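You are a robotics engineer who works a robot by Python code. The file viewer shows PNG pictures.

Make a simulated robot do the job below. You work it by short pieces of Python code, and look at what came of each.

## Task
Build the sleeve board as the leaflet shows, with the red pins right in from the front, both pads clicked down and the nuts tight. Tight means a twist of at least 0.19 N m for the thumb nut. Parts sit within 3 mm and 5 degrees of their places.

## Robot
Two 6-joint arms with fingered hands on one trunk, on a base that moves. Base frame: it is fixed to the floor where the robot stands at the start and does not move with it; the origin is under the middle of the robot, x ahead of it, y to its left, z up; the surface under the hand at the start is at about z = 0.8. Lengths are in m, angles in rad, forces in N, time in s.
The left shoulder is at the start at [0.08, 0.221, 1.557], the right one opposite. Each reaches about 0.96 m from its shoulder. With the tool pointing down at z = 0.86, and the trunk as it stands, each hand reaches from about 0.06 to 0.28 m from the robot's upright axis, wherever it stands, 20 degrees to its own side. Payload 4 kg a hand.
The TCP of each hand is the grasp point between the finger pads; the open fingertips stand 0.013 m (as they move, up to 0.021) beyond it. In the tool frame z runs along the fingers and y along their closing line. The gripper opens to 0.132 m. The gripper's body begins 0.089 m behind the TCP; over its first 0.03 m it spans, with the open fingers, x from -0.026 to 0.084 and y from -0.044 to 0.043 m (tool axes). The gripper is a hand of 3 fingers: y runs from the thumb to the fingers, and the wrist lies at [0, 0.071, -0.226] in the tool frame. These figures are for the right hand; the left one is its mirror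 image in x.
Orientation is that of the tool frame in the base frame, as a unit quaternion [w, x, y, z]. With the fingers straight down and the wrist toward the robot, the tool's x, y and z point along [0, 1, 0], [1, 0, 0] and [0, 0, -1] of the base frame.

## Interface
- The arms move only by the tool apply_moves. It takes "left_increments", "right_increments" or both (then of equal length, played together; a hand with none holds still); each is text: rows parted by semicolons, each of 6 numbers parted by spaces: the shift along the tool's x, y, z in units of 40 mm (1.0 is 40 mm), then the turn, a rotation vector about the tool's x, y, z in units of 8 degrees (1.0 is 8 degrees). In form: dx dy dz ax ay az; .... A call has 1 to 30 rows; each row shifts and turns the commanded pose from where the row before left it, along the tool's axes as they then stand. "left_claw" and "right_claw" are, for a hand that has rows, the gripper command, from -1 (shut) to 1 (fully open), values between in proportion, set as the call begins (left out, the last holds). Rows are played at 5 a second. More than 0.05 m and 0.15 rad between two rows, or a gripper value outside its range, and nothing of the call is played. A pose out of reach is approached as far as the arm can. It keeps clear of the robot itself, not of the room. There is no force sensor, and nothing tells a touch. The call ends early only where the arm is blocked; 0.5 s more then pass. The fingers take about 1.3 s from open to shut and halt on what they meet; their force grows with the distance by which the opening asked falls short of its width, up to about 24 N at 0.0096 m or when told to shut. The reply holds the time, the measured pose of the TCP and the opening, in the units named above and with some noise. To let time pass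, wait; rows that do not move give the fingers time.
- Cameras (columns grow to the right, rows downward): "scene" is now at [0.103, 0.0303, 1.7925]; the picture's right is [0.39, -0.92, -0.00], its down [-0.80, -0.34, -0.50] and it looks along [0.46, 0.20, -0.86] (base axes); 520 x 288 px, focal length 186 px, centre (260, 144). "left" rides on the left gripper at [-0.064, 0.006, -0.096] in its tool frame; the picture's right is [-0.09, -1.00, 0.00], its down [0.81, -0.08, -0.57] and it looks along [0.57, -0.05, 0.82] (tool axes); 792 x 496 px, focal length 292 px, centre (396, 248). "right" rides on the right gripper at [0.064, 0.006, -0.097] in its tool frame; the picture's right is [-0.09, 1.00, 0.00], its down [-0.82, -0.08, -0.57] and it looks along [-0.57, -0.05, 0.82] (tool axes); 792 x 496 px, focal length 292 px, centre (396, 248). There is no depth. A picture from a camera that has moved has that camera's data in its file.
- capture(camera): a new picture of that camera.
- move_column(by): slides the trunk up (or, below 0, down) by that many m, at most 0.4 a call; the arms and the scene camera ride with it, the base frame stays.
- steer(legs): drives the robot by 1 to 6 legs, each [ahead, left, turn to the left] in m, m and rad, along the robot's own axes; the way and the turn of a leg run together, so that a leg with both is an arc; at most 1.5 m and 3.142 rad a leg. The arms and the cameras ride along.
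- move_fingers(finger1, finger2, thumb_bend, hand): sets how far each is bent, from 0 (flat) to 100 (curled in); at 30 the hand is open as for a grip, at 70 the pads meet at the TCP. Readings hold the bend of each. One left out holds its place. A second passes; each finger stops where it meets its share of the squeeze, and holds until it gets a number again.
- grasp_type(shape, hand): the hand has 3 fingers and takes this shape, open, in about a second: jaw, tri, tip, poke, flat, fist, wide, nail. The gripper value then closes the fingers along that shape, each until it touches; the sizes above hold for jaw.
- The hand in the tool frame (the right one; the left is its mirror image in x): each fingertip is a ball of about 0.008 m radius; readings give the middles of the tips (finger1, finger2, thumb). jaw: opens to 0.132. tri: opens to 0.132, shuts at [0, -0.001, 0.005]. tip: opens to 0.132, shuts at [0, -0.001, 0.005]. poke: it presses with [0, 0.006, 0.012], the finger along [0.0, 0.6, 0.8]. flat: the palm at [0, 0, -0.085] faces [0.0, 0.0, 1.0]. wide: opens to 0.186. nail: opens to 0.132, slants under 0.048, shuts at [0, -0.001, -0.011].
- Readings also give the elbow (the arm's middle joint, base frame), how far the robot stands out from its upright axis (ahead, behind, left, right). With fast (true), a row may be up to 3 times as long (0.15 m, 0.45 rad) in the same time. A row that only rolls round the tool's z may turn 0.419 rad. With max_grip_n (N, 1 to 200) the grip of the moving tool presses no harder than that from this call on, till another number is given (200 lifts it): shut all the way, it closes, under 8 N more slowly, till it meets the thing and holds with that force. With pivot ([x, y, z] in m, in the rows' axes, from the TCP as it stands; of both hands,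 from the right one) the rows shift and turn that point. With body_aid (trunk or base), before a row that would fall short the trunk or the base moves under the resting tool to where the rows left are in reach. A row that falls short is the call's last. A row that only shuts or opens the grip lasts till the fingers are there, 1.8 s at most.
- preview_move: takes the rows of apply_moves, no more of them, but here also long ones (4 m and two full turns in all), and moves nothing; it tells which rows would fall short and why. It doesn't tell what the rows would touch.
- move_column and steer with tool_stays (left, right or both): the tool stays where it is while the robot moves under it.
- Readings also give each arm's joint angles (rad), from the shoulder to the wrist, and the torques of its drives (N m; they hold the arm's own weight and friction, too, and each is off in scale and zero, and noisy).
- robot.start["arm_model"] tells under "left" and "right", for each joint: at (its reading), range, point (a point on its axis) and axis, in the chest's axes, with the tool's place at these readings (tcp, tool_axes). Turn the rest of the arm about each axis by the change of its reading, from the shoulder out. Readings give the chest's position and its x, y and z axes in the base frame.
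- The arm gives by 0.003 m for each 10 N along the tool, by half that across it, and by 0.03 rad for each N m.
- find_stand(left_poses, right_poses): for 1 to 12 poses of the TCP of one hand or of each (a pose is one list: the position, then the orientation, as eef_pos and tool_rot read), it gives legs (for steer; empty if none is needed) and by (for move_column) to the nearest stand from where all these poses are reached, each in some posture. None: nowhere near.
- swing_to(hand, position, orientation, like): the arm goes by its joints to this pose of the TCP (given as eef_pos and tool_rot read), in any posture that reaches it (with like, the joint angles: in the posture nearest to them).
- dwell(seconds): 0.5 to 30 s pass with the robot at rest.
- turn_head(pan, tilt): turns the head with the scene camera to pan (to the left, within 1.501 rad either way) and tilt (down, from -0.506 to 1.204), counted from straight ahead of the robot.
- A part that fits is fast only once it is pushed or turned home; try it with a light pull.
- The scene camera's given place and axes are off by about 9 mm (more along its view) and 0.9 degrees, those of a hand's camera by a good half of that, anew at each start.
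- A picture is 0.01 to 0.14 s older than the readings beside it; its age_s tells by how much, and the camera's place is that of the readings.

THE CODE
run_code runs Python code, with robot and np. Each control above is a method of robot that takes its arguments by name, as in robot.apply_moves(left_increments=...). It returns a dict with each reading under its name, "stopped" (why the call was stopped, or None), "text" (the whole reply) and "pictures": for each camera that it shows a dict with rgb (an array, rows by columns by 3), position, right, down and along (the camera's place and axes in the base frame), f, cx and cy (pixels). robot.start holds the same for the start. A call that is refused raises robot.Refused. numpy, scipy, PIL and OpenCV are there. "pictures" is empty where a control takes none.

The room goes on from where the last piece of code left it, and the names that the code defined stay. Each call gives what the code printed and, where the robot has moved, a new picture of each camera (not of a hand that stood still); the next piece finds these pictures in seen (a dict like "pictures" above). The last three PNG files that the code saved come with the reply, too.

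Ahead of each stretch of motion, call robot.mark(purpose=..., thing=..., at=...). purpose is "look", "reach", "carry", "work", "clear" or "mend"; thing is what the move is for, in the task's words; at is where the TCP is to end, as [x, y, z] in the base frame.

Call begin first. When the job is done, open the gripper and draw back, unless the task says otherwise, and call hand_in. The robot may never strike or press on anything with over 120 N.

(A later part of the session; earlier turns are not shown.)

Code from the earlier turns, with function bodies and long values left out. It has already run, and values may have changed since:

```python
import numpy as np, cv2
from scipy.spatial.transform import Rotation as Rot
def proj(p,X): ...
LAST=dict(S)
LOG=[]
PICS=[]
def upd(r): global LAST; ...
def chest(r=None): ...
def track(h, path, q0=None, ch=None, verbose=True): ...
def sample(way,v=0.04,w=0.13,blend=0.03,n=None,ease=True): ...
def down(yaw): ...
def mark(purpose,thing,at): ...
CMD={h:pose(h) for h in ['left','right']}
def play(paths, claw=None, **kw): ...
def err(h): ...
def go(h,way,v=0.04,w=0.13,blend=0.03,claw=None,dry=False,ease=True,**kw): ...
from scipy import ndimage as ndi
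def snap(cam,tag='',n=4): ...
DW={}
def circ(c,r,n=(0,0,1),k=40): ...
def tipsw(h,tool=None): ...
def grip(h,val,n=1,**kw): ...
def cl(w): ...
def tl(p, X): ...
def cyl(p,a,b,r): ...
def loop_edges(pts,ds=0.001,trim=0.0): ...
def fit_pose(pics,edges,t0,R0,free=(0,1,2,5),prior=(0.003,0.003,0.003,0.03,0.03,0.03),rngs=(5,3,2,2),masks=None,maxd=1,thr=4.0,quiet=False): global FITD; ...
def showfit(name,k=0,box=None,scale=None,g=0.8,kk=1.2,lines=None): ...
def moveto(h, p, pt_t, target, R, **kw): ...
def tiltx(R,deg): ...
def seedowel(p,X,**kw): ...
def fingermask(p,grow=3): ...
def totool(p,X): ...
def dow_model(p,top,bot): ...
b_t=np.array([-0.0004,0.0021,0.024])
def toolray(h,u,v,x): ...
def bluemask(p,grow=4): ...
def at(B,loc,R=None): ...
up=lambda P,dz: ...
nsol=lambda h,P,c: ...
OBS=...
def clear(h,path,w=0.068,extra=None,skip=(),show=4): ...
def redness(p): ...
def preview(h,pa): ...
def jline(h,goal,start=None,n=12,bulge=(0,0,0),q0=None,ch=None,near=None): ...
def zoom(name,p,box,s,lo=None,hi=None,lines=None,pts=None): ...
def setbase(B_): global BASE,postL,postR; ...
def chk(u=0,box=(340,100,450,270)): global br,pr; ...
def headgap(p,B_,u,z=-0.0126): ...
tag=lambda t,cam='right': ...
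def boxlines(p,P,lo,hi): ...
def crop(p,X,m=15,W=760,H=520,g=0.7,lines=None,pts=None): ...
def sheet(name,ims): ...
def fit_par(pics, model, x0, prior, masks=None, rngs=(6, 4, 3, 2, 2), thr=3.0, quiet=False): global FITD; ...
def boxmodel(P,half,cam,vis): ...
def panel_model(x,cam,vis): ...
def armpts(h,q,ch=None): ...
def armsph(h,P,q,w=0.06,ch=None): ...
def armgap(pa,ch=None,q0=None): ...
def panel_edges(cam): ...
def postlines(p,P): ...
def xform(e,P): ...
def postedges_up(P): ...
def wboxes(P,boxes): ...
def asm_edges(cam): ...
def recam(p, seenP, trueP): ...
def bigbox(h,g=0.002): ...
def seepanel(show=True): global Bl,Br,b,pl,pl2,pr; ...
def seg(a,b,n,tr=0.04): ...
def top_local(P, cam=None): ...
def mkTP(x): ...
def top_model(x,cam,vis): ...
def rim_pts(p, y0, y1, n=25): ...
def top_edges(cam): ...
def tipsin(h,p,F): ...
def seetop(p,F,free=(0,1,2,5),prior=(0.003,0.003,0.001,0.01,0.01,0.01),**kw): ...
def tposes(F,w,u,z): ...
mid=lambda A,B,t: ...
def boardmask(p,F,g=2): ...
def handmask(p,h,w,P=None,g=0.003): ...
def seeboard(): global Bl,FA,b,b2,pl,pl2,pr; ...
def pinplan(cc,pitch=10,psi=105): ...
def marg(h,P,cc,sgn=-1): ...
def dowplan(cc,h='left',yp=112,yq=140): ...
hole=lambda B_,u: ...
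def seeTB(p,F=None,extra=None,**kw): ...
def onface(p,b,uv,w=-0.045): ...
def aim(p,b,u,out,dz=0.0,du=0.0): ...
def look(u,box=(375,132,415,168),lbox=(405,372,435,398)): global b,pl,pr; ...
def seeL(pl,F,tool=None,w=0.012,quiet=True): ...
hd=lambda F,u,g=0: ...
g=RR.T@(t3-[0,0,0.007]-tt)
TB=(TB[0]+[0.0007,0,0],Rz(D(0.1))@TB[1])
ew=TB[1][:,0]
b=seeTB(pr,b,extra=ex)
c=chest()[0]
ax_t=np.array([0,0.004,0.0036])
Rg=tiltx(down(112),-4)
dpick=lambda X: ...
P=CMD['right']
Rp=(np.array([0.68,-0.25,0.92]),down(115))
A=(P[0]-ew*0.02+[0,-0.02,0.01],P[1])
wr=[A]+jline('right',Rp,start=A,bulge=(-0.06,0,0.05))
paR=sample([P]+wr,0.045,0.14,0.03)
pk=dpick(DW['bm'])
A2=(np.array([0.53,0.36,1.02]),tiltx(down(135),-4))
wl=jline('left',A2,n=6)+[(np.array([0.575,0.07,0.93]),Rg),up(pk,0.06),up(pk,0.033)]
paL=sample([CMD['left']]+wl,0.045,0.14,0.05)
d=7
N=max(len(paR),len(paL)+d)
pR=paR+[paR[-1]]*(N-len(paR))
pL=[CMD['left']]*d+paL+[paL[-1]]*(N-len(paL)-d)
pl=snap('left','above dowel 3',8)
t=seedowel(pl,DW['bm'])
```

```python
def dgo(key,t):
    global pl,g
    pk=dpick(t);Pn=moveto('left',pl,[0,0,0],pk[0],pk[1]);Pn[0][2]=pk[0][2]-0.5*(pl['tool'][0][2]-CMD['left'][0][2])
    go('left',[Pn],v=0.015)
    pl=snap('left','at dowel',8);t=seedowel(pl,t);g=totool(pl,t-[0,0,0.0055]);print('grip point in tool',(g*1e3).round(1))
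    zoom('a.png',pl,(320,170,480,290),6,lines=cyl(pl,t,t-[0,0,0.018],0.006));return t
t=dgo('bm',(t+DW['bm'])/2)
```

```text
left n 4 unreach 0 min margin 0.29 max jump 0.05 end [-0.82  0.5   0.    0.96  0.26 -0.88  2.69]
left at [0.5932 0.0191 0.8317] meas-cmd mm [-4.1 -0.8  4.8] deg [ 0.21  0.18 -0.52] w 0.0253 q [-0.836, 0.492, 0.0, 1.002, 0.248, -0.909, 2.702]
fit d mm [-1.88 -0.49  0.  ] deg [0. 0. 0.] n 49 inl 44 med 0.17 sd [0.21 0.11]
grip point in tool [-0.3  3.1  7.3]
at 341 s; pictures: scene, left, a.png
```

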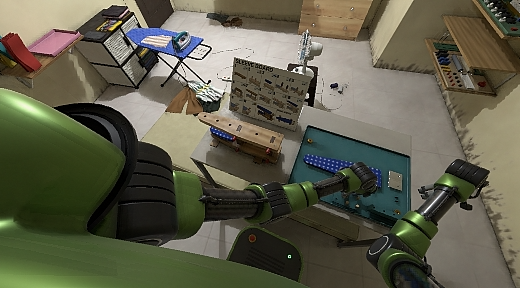

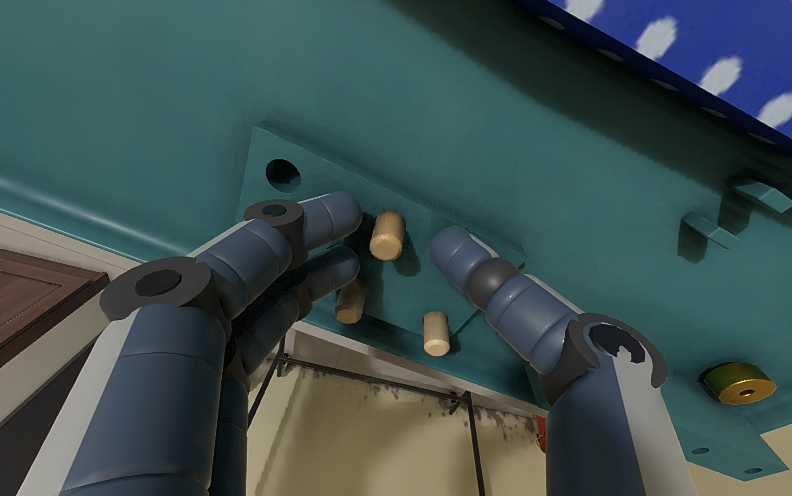

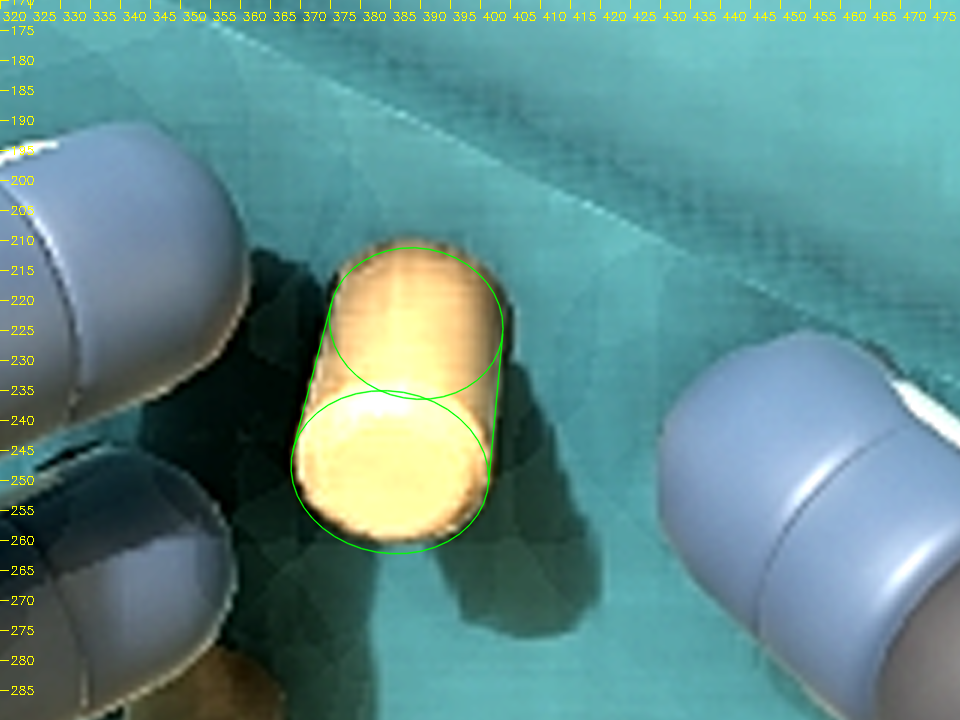

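```python
pl=snap('left','at dowel',8);print(pl['tool'][0],CMD['left'][0]);print([k for k in LAST])
print(LAST['left_joint torques'] if 'left_joint torques' in LAST else None)
for r in LOG[-3:]: print({k:r[k] for k in r if k.startswith('left_') and ('torq' in k or 'joint' in k)},r.get('clock'))
```

```text
[0.5938 0.0186 0.8316] [0.5974 0.0199 0.8269]
['stopped', 'text', 'clock', 'left_eef_pos', 'left_tool_rot', 'left_grip_width', 'left_shape', 'left_bend', 'left_fingertips', 'left_joint angles', 'left_joint torques', 'left_elbow', 'right_eef_pos', 'right_tool_rot', 'right_grip_width', 'right_shape', 'right_bend', 'right_fingertips', 'right_joint angles', 'right_joint torques', 'right_elbow', 'trunk travel left (down, up)', 'robot x, y, heading', 'stands out', 'chest position', 'chest axes', 'head pan, tilt', 'pictures', 'arm_model', "left joints allow a turn about the tool's z of", "right joints allow a turn about the tool's z of"]
[-0.39, 20.34, -1.52, 6.74, 0.05, 0.32, 0.01]
{'left_joint angles': [1.075, 0.396, 0.0, 1.716, 0.716, -1.796, 2.484], 'left_joint torques': [-0.64, 17.63, -1.53, 6.29, 0.28, 0.1, 0.08]} 332.5
{'left_joint angles': [-0.833, 0.476, 0.0, 1.122, 0.246, -1.014, 2.719], 'left_joint torques': [-0.46, 19.4, -1.46, 7.33, 0.04, 0.19, 0.0]} 339.6
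{'left_joint angles': [-0.836, 0.492, 0.0, 1.002, 0.248, -0.909, 2.702], 'left_joint torques': [-0.39, 20.34, -1.52, 6.74, 0.05, 0.32, 0.01]} 340.8
at 341 s; pictures: none, as the robot has not moved
```

```python
def dfix(t):
    global pl,g
    g=totool(pl,t-[0,0,0.0055]);P=CMD['left'];dlt=pl['tool'][1]@(g-ax_t);print('corr',dlt*1e3)
    go('left',[(P[0]+dlt,P[1])],v=0.004)
    pl=snap('left','at dowel',8);t=seedowel(pl,t);g=totool(pl,t-[0,0,0.0055]);print('grip point in tool',(g*1e3).round(1))
    zoom('a.png',pl,(320,170,480,290),6,lines=cyl(pl,t,t-[0,0,0.018],0.006));return t
t=seedowel(pl,t);t=dfix(t)
```

```text
fit d mm [-0. -0.  0.] deg [0. 0. 0.] n 49 inl 44 med 0.18 sd [0.21 0.11]
corr [ 0.5273 -0.4277 -3.7744]
left n 1 unreach 0 min margin 0.32 max jump 0.06 end [-0.82  0.51  0.    0.94  0.26 -0.86  2.68]
left at [0.5959 0.0172 0.828 ] meas-cmd mm [-2.  -2.3  4.9] deg [-0.12 -0.07 -0.42] w 0.0256 q [-0.834, 0.496, 0.0, 0.986, 0.253, -0.894, 2.695]
fit d mm [ 1.4  -0.37  0.  ] deg [0. 0. 0.] n 49 inl 43 med 0.21 sd [0.2  0.11]
grip point in tool [-0.3  4.4  4. ]
at 342 s; pictures: scene, a.png
```

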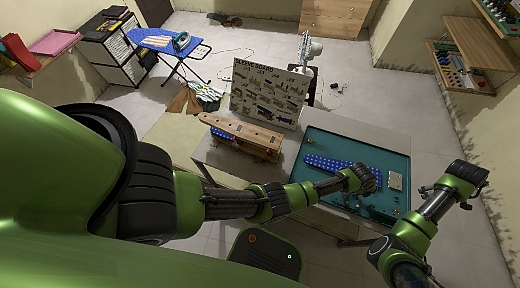

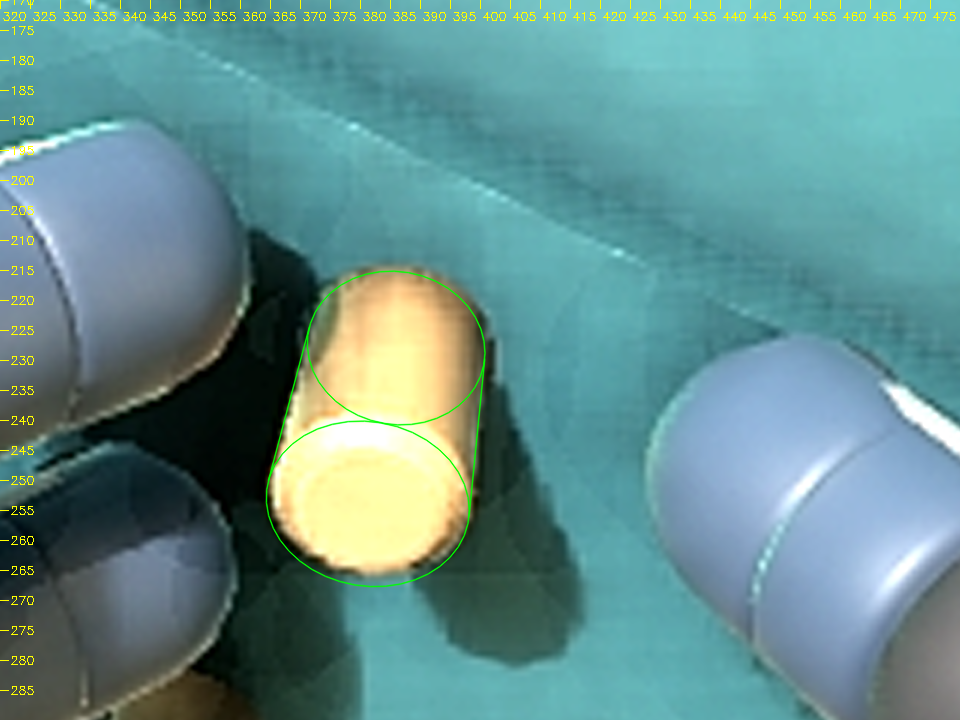

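```python
def dlift(u):
    global pl
    grip('left',cl(0.003),max_grip_n=5)
    mark('carry','dowel',at(TB,[0,u,0.014])[0])
    P=CMD['left'];play({'left':[up(P,z) for z in (0.003,0.009,0.017,0.028,0.04)]});err('left')
    pl=snap('left','dowel lifted',8);print(LAST['left_fingertips'])
    zoom('a.png',pl,(320,170,480,290),6,lines=dow_model(pl,[0,0.0038,-0.002],b_t))
dlift(0.36)
```

```text
left w 0.007 [[-0.0132, 0.0077, 0.0034], [0.0124, 0.0082, 0.0036], [-0.0002, -0.0095, 0.0022]] [70.0, 70.0, 68.0] t 342.9
left at [0.5951 0.0187 0.866 ] meas-cmd mm [-2.8 -0.8  2.9] deg [-0.01  0.04 -0.16] w 0.0066 q [-0.834, 0.473, 0.0, 1.138, 0.229, -1.021, 2.735]
[[-0.0132, 0.0077, 0.0034], [0.012, 0.0074, 0.004], [-0.0002, -0.009, 0.0022]]
at 345 s; pictures: scene, left, a.png
```

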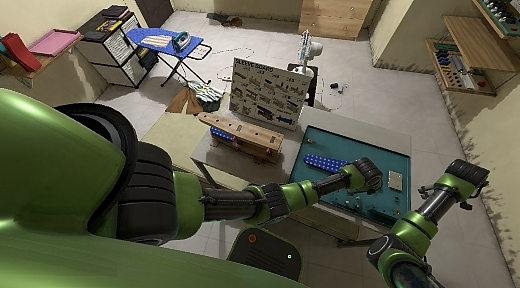

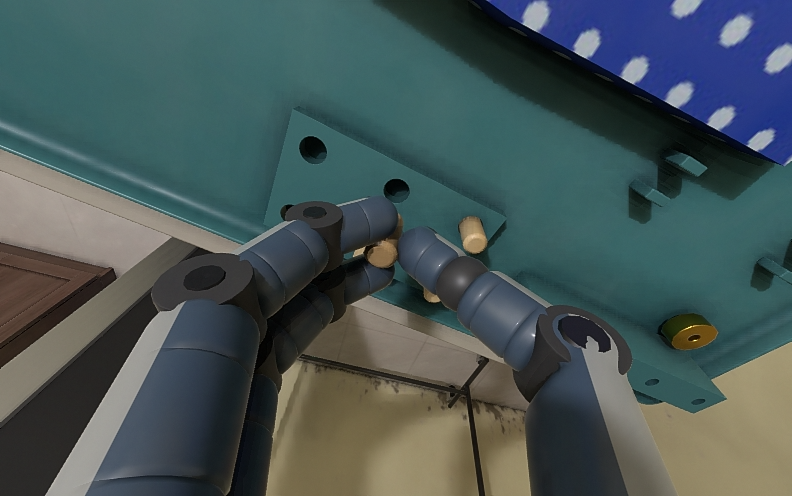

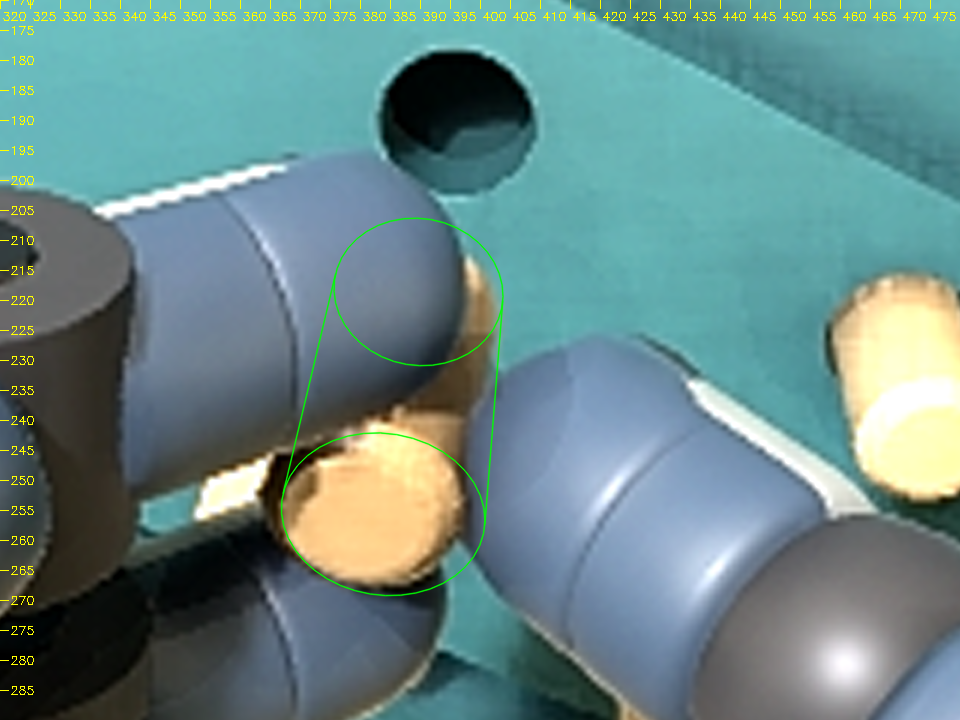

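```python
def woodmask(p):
    im=cv2.GaussianBlur(p['rgb'].astype(np.float32),(0,0),0.5);return (im[...,0]-im[...,2])/(im.sum(2)+1)
def dow_pts(top,bot,k=48):
    a=np.array(top);b_=np.array(bot);n=(b_-a)/np.linalg.norm(b_-a)
    return np.vstack([circ(a,0.0047,n,k),circ(a+n*0.0013,0.006,n,k),circ(b_-n*0.0013,0.006,n,k),circ(b_,0.0047,n,k)])
def dow_hull(p,top,bot):
    uv=proj(p,tl(p,dow_pts(top,bot)));h=cv2.convexHull(uv.astype(np.float32))[:,0];return np.vstack([h,h[:1]])
def dshow(name,p,top,bot,extra=(),box=(355,190,425,280)):
    zoom(name,p,box,11,lines=[dow_hull(p,top,bot),proj(p,tl(p,circ(top,0.0047,np.array(bot)-top)))]+list(extra))
top_t=np.array([-0.0008,0.0051,-0.0018]);foot=np.array([0.0002,0.003,0.024])
dshow('a.png',pl,top_t,foot)
dshow('b.png',PICS[43],np.array([-0.0008,0.0038,-0.0018]),b_t)
```

```text
at 345 s; pictures: a.png, b.png
```

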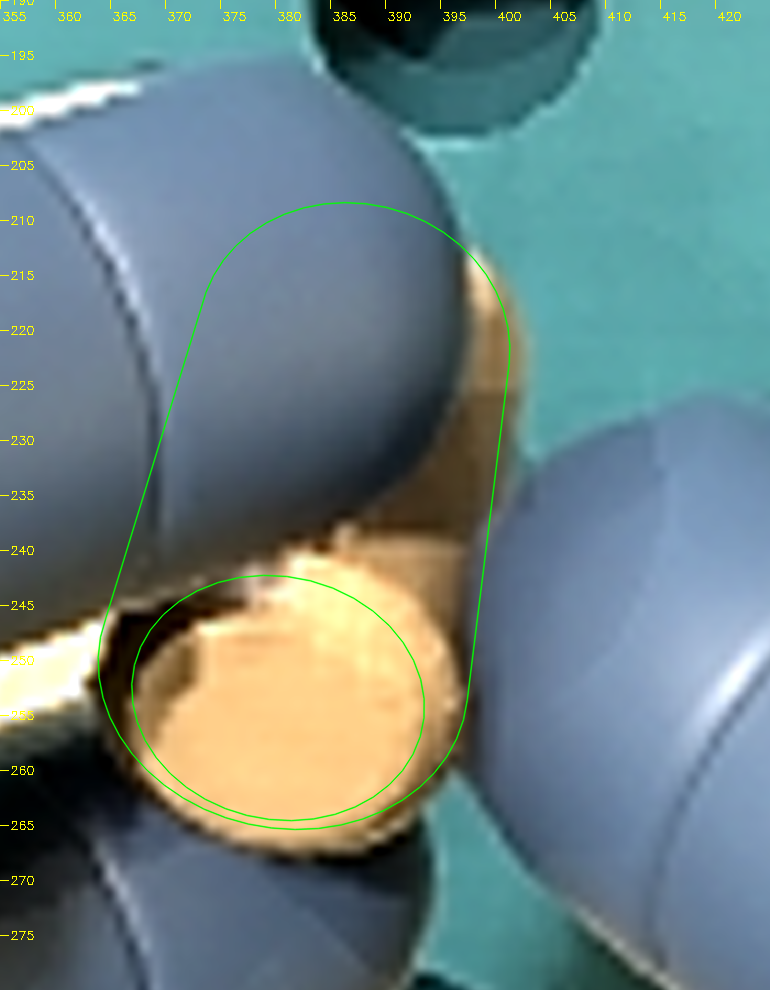

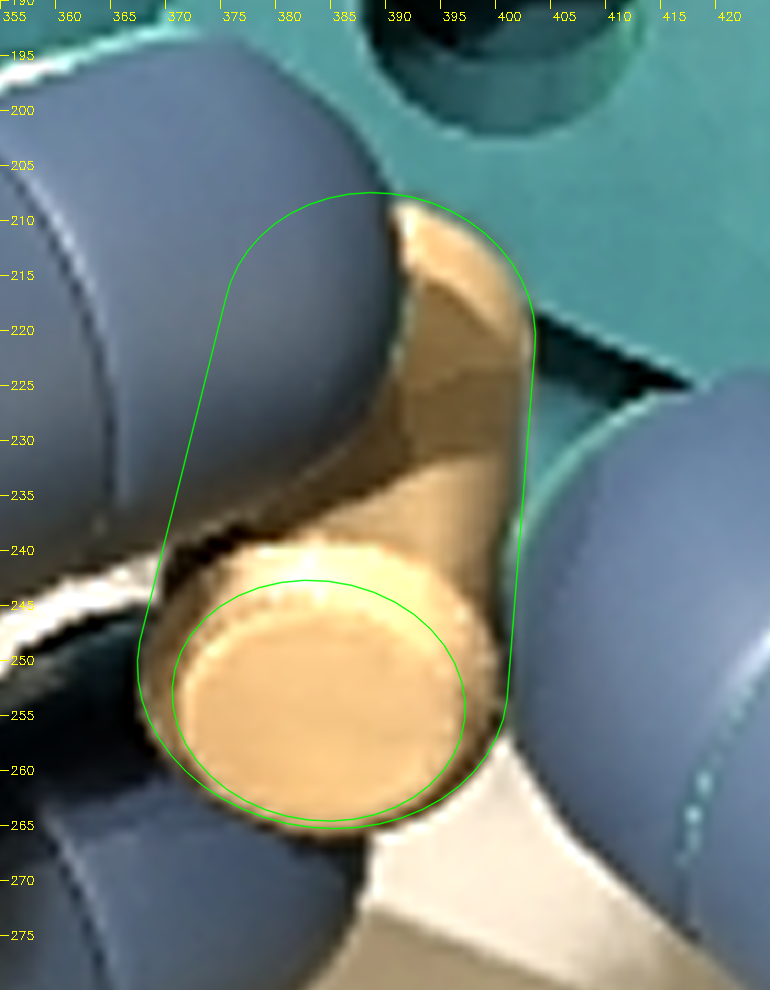

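```python
top_t=np.array([-0.0001,0.0051,-0.0018]);foot=np.array([0.0,0.0025,0.024])
def dR(yaw=140):
    a=(foot-top_t)/np.linalg.norm(foot-top_t);r=Rot.align_vectors([[0,0,1]],[a])[0].as_matrix();return down(yaw)@r
def dplace(u,h,F=None,yaw=140):
    R=dR(yaw);return (at(F or TB,[0,u,h])[0]-R@foot,R)
def dcarry(u,dry=False):
    global pl,b
    G=dplace(u,0.006);R=G[1];P=CMD['left']
    m1=(np.array([0.58,0.12,0.95]),P[1]);m2=(np.array([0.61,0.33,1.04]),tiltx(down(128),-4));m3=(G[0]+[-0.004,-0.03,0.05],R)
    way=[m1,m2,m3,up(G,0.018),G]
    pa=sample([P]+way,0.045,0.14,0.06);track('left',pa);clear('left',pa[:-3],w=0.012,extra=np.array([np.r_[foot-[0,0,0.005],0.007]]),show=4)
    if dry: return
    play({'left':pa});err('left');dsee(u)
def dsee(u,h=None):
    global pl,b,dv
    pl=snap('left','dowel at hole',8);mk=fingermask(pl,4)|bluemask(pl)|ndi.binary_dilation(redness(pl)>0.3,iterations=3);mk[205:270,360:408]=True
    for uu in DONE:
        m_=np.zeros((496,792),np.uint8);q=proj(pl,np.vstack([circ(at(TB,[0,uu,z])[0],0.009) for z in (0,0.018)]))
        if np.abs(q).max()<3000: cv2.fillConvexPoly(m_,cv2.convexHull(q.astype(np.int32)),1);mk|=m_>0
    b=fit_pose([pl],top_edges,*TB,free=(0,1,2,5),prior=(0.003,0.003,0.0015,1,1,0.01),masks=[mk],thr=2.5,rngs=(7,4,3,2,2))
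    dv=b[1].T@(tl(pl,foot)-at(b,[0,u,0])[0]);print('foot vs hole mm',(dv*1e3).round(1),'lean',np.degrees(pl['tool'][1]@(foot-top_t)/0.026)[:2].round(1))
    showfit('b.png',g=0.7);dshow('a.png',pl,top_t,foot,[proj(pl,circ(at(b,[0,u,0])[0],0.0063))],box=(355,180,425,275))
DONE=[]
dcarry(0.36,dry=True)
```

```text
left n 21 unreach 0 min margin 0.12 max jump 0.18 end [ 0.68  0.46  0.    1.48  0.6  -1.76  1.94]
clear [('dowels', 19, 0.0, 22), ('tray', 27, 0.0, 22), ('studs', 44, 10.0, 22), ('table', 49, 0.0, 22)]
at 345 s; pictures: none, as the robot has not moved
```

```python
dcarry(0.36)
```

```text
left n 21 unreach 0 min margin 0.12 max jump 0.18 end [ 0.68  0.46  0.    1.48  0.6  -1.76  1.94]
clear [('dowels', 19, 0.0, 22), ('tray', 27, 0.0, 22), ('studs', 44, 10.0, 22), ('table', 49, 0.0, 22)]
left at [0.6567 0.7791 0.9821] meas-cmd mm [-0.1 -2.2  2.8] deg [-0.13 -0.1  -0.27] w 0.0065 q [0.682, 0.45, 0.0, 1.517, 0.606, -1.787, 1.95]
fit d mm [-5.34 -0.06 -4.56] deg [ 0.    0.   -0.69] n 157 inl 112 med 0.38 sd [0.47 0.28 0.33 1.38]
foot vs hole mm [ 1.5 -2.4 13.5] lean [ 0.  -0.2]
at 350 s; pictures: scene, left, b.png, a.png
```

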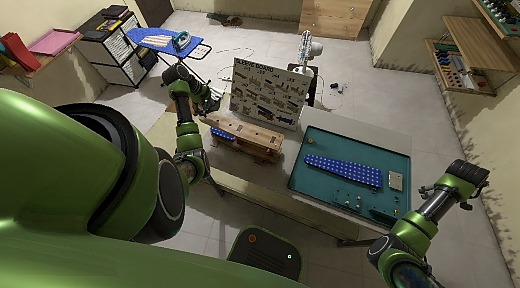

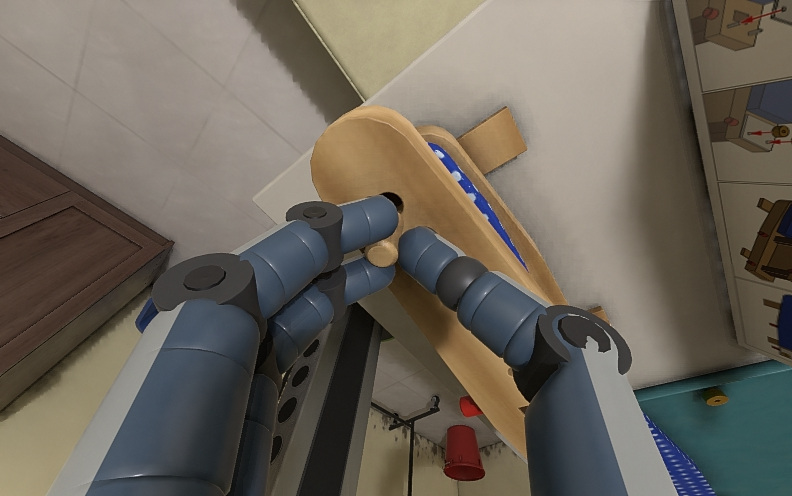

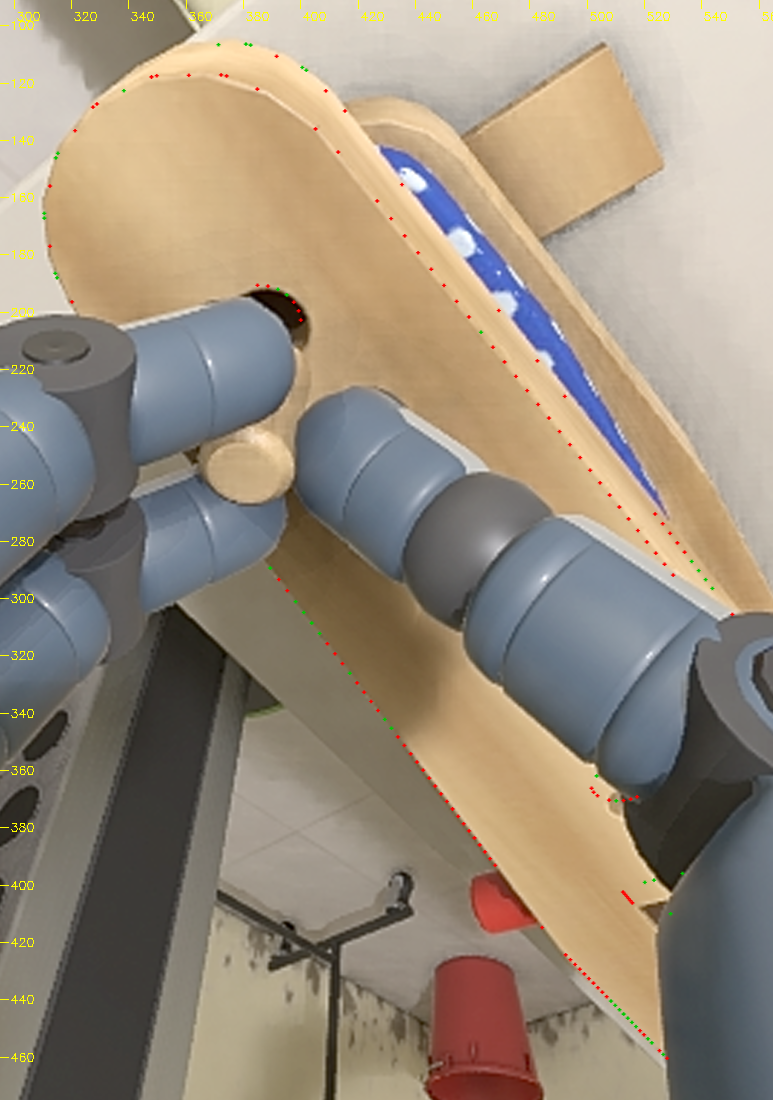

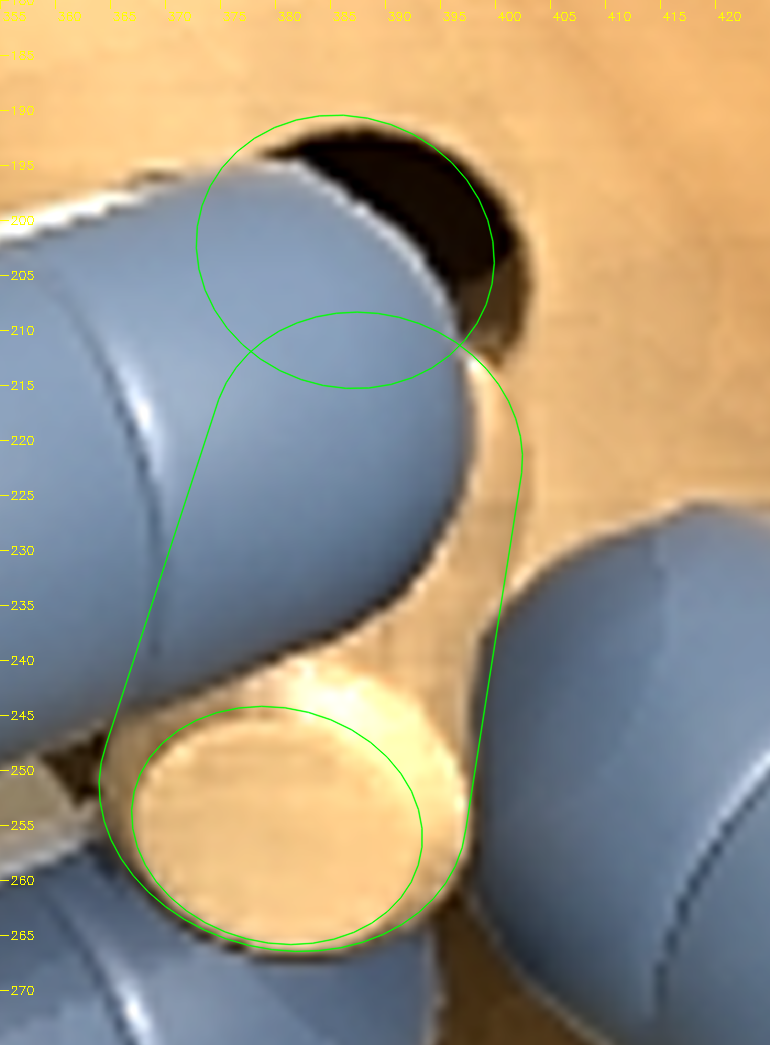

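```python
def seehole(p,X,mk,r=0.0063,free=(0,1),rngs=(8,4,3,2)):
    e=lambda c:loop_edges(circ([0,0,0],r,k=48),0.0006)
    t,R=fit_pose([p],e,X,np.eye(3),free=free,prior=(0.006,)*6,masks=[mk],thr=8,rngs=rngs);return t
def dmask(p):
    mk=fingermask(p,2)|bluemask(p);m_=np.zeros((496,792),np.uint8);cv2.fillConvexPoly(m_,dow_hull(p,top_t,foot).astype(np.int32),1)
    return mk|ndi.binary_dilation(m_>0,iterations=2)
X=seehole(pl,at(TB,[0,0.36,0])[0],dmask(pl));print(X,(X-at(TB,[0,0.36,0])[0])*1e3,'foot-hole',(tl(pl,foot)-X)*1e3)
dshow('a.png',pl,top_t,foot,[proj(pl,circ(X,0.0063))],box=(355,180,425,275))
F0=(TB[0]+X-at(TB,[0,0.36,0])[0],TB[1]);mk=dmask(pl)|fingermask(pl,5)|ndi.binary_dilation(redness(pl)>0.3,iterations=3)
b=fit_pose([pl],top_edges,*F0,free=(0,1,2,5),prior=(0.003,0.003,0.002,1,1,0.01),masks=[mk],thr=2.5,rngs=(3,2,2,2));showfit('b.png',g=0.7)
print(b[1].T@(tl(pl,foot)-at(b,[0,0.36,0])[0])*1e3)
```

```text
fit d mm [1.22 0.09 0.  ] deg [0. 0. 0.] n 20 inl 20 med 0.17 sd [0.15 0.23]
[0.6543 0.7846 0.9497] [1.2171 0.0868 0.    ] foot-hole [-0.7422 -2.5067  8.9177]
fit d mm [-2.34 -0.05  0.25] deg [ 0.    0.   -0.39] n 134 inl 98 med 0.28 sd [0.55 0.22 0.48 1.45]
[-0.8932 -2.4719  8.6681]
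at 350 s; pictures: a.png, b.png
```

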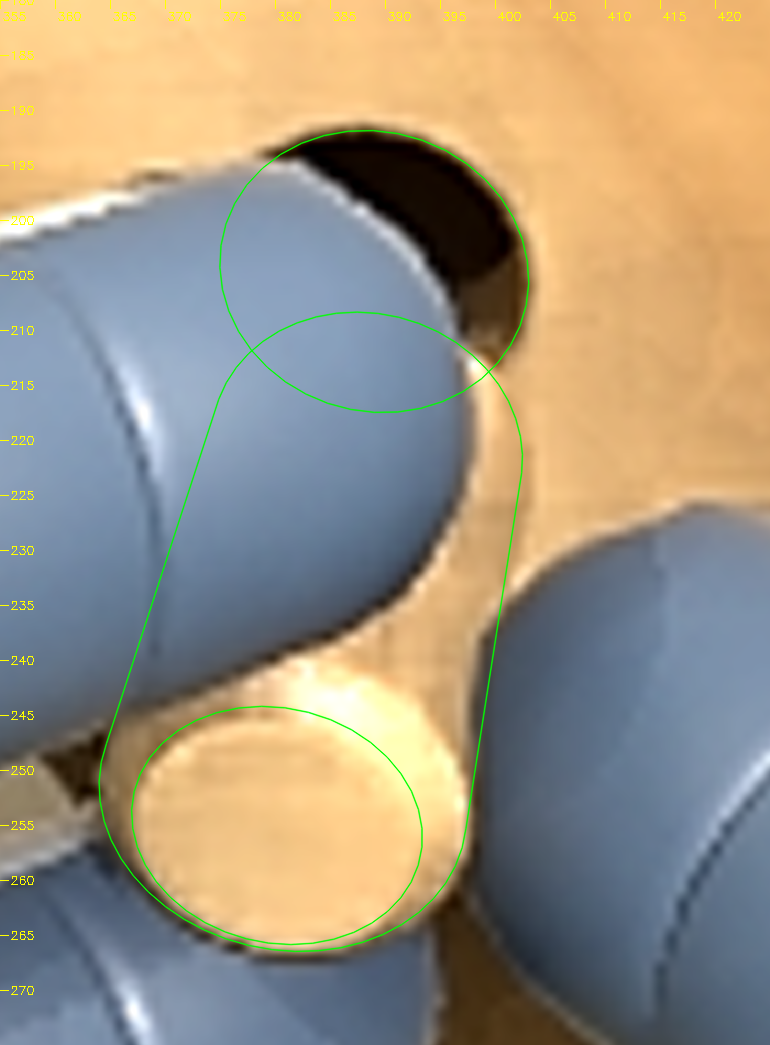

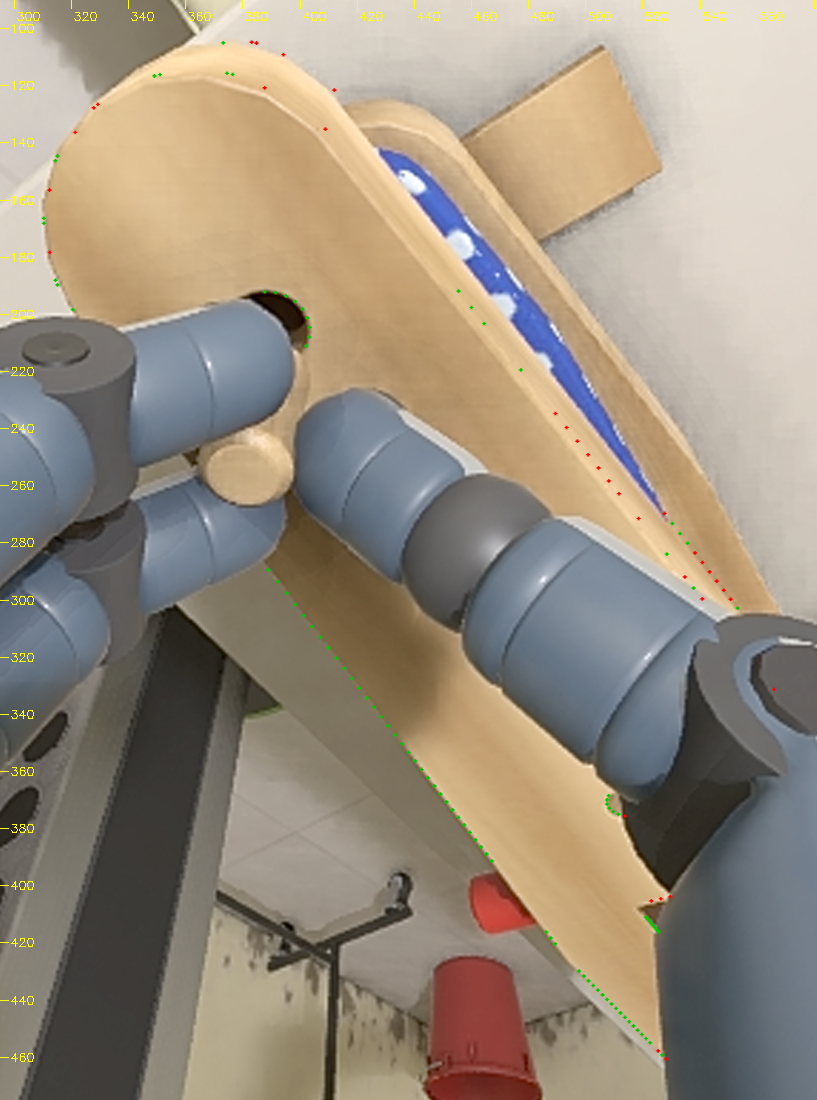

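```python
CMD['left']=(CMD['left'][0]+[-0.001,-0.0015,0.0028],CMD['left'][1])
def dstep(h):
    P=CMD['left'];d_=X+[0,0,h]-tl(pl,foot);go('left',[(P[0]+d_*[1,1,0.5],P[1]),(P[0]+d_,P[1])],v=0.005,blend=0.002)
def dsee(u):
    global pl,X
    pl=snap('left','dowel at hole',8);X=seehole(pl,X,dmask(pl),rngs=(6,3,2,2));print('hole vs model',((X-at(TB,[0,u,0])[0])*1e3).round(1),'foot-hole',((tl(pl,foot)-X)*1e3).round(1))
    dshow('a.png',pl,top_t,foot,[proj(pl,circ(X,0.0063))],box=(355,180,425,275))
dstep(0.0022);dsee(0.36)
```

```text
left n 2 unreach 0 min margin 0.24 max jump 0.03 end [ 0.68  0.46  0.    1.48  0.6  -1.76  1.94]
left at [0.658  0.782  0.9744] meas-cmd mm [ 1.5 -0.3 -1. ] deg [-0.16  0.01 -0.27] w 0.0065 q [0.686, 0.452, 0.0, 1.492, 0.602, -1.772, 1.934]
fit d mm [-0. -0.  0.] deg [0. 0. 0.] n 6 inl 5 med 0.24 sd [0.27 1.45]
hole vs model [1.2 0.1 0. ] foot-hole [-0.1  0.1  1.4]
at 351 s; pictures: scene, left, a.png
```

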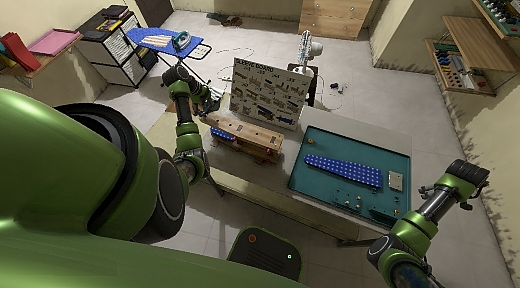

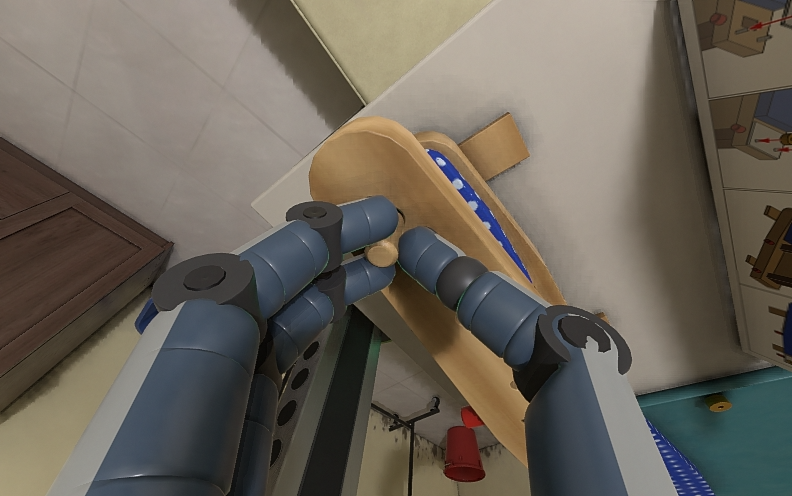

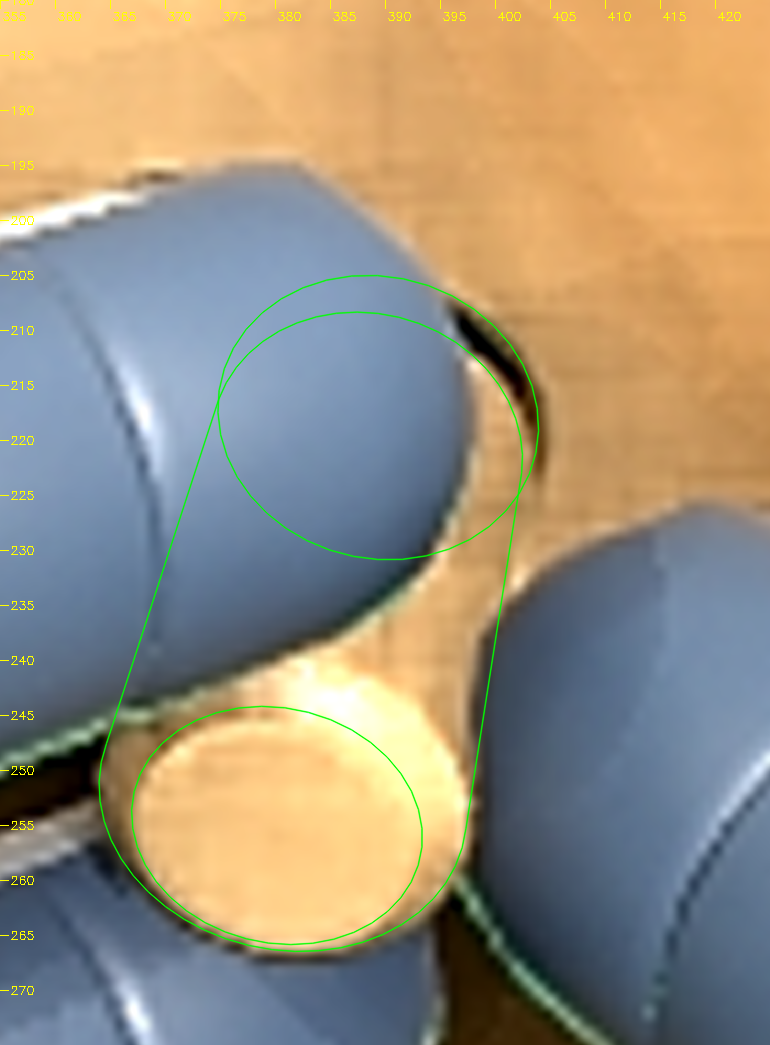

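```python
def dins(u):
    global pl
    h=(tl(pl,foot)-X)[2];d_=(X-tl(pl,foot))*[1,1,0];P=CMD['left'];mark('work','dowel',X+[0,0,0.014])
    go('left',[(P[0]+d_*0.8-[0,0,max(h-0.0005,0.0003)],P[1]),(P[0]+d_*0.8-[0,0,h+0.0098],P[1])],v=0.004,blend=0.001)
    pl=snap('left','dowel in',8);print('foot-hole',((tl(pl,foot)-X)*1e3).round(1),LAST['left_joint torques'],LAST['left_fingertips'])
    dshow('a.png',pl,top_t,foot,[proj(pl,circ(X,0.0063))],box=(355,180,425,275))
print(LAST['left_joint torques']);dins(0.36)
```

```text
[-0.68, 18.59, -1.58, 6.6, 0.16, 0.11, -0.01]
left n 4 unreach 0 min margin 0.25 max jump 0.02 end [ 0.68  0.45  0.    1.46  0.6  -1.73  1.92]
left at [0.6583 0.7822 0.9629] meas-cmd mm [ 1.8 -0.  -1.3] deg [-0.13 -0.1  -0.27] w 0.0065 q [0.686, 0.445, 0.0, 1.468, 0.6, -1.745, 1.915]
foot-hole [  0.5   0.6 -10.3] [-0.62, 17.9, -1.55, 6.15, 0.15, 0.07, 0.0] [[-0.0132, 0.0077, 0.0034], [0.012, 0.0074, 0.004], [-0.0002, -0.009, 0.0022]]
at 352 s; pictures: scene, left, a.png
```

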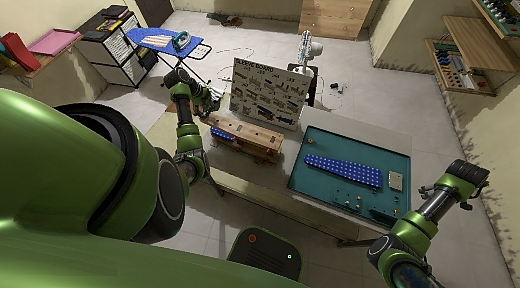

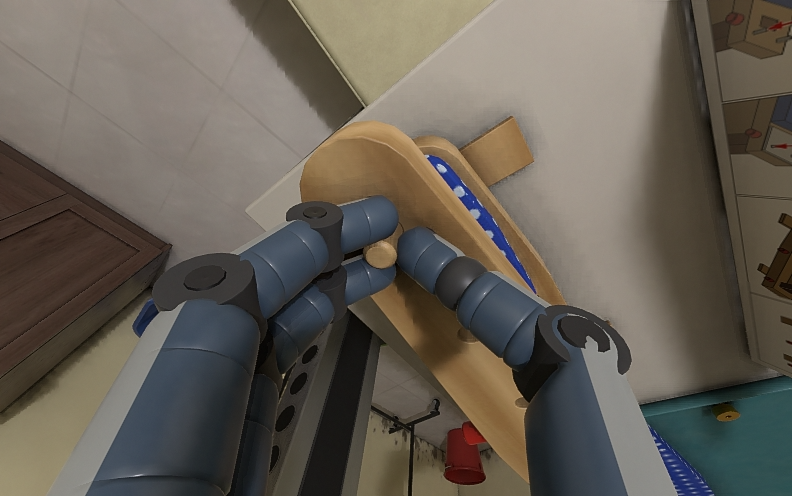

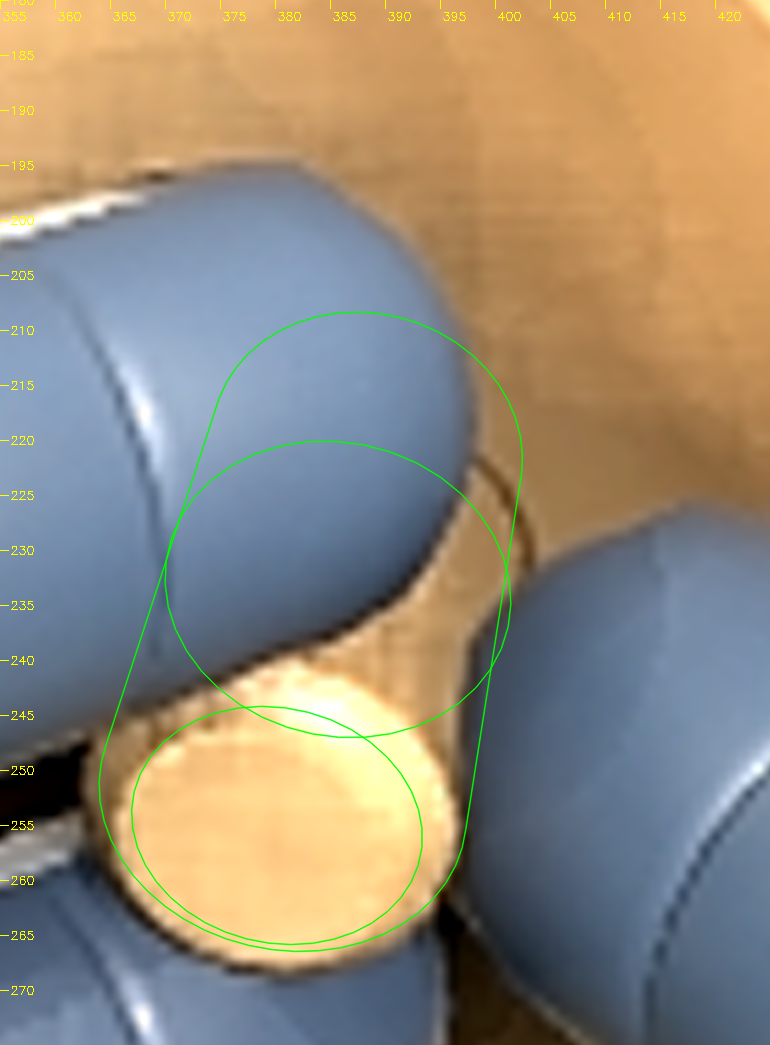

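```python
th=np.array([0.0003,-0.0185,0.0037])
def dpress(u,over=0.006):
    global pl
    P=CMD['left'];R=P[1];off=pl['tool'][0]-P[0];cur=tl(pl,top_t)
    Tp=lambda h:(np.r_[(cur[:2]+X[:2])/2,X[2]+h]-pl['tool'][1]@th-off,R)
    H=Tp(0.029);A=(np.r_[P[0][:2],H[0][2]],R)
    pa=[P]*3+sample([P,A,H,Tp(0.0255-over)],0.008,0.13,0.004)
    play({'left':pa},{'left':cl(0.018)});err('left')
    pl=snap('left','dowel pressed',8);print('thumb over hole mm',((tipsw('left',pl['tool'])[2]-X)*1e3).round(1),LAST['left_joint torques'])
dpress(0.36)
```

```text
left at [0.6418 0.7973 0.9769] meas-cmd mm [2.7 0.3 1. ] deg [-0.17 -0.34 -0.37] w 0.0184 q [0.731, 0.447, 0.0, 1.504, 0.616, -1.799, 1.901]
thumb over hole mm [ 0.6  1.9 21.9] [0.08, 15.88, -1.56, 4.4, -0.26, -0.09, -0.01]
at 355 s; pictures: scene, left
```

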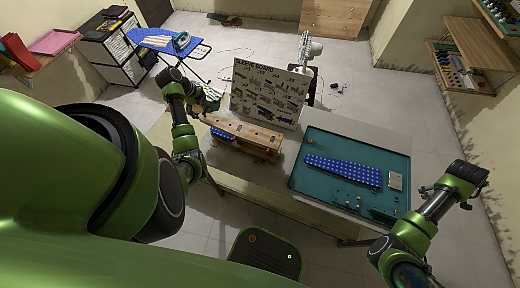

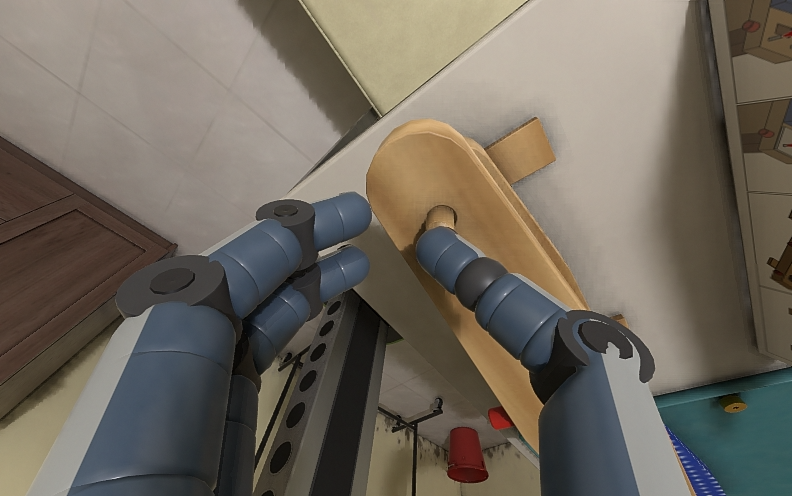

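```python
def dnext(key,u_done):
    global pl,t
    DONE.append(u_done);OBS['d%d'%len(DONE)]=(TB,(-0.006,u_done-0.006,0),(0.006,u_done+0.006,0.017))
    P=CMD['left'];pk=dpick(DW[key]);mark('reach','dowel',pk[0])
    way=[up(P,0.03),(np.array([0.60,min(0.35,P[0][1]-0.08),1.035]),tiltx(down(128),-4)),(np.array([pk[0][0],0.10,0.95]),Rg),up(pk,0.06),up(pk,0.03)]
    pa=sample([P]+way,0.045,0.14,0.05);o=track('left',pa);clear('left',pa[2:],w=0.026,show=4)
    assert all(x is not None and x[1]>0.02 for x in o)
    play({'left':pa},{'left':cl(0.026)});err('left')
    pl=snap('left','above dowel',8);t=seedowel(pl,DW[key]);print(t,totool(pl,t-[0,0,0.0055])*1e3)
    zoom('a.png',pl,(320,150,480,290),6,lines=cyl(pl,t,t-[0,0,0.018],0.006))
dnext('fm',0.36)
```

```text
left n 21 unreach 0 min margin 0.13 max jump 0.17 end [-0.88  0.41  0.    1.21  0.2  -1.01  2.79]
clear [('dowels', 12, 18.0, 10), ('tray', 20, 18.0, 10), ('table', 42, 18.0, 10), ('top', 45, 0.0, 10)]
left at [0.5523 0.017  0.8598] meas-cmd mm [-2.8 -0.8  2. ] deg [ 0.23 -0.23 -0.47] w 0.0258 q [-0.895, 0.396, 0.0, 1.23, 0.195, -1.026, 2.798]
fit d mm [-0.79  0.49  0.  ] deg [0. 0. 0.] n 42 inl 38 med 0.21 sd [0.24 0.13]
[0.5527 0.0222 0.83  ] [-1.8149  2.211  35.2857]
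at 361 s; pictures: scene, left, a.png
```

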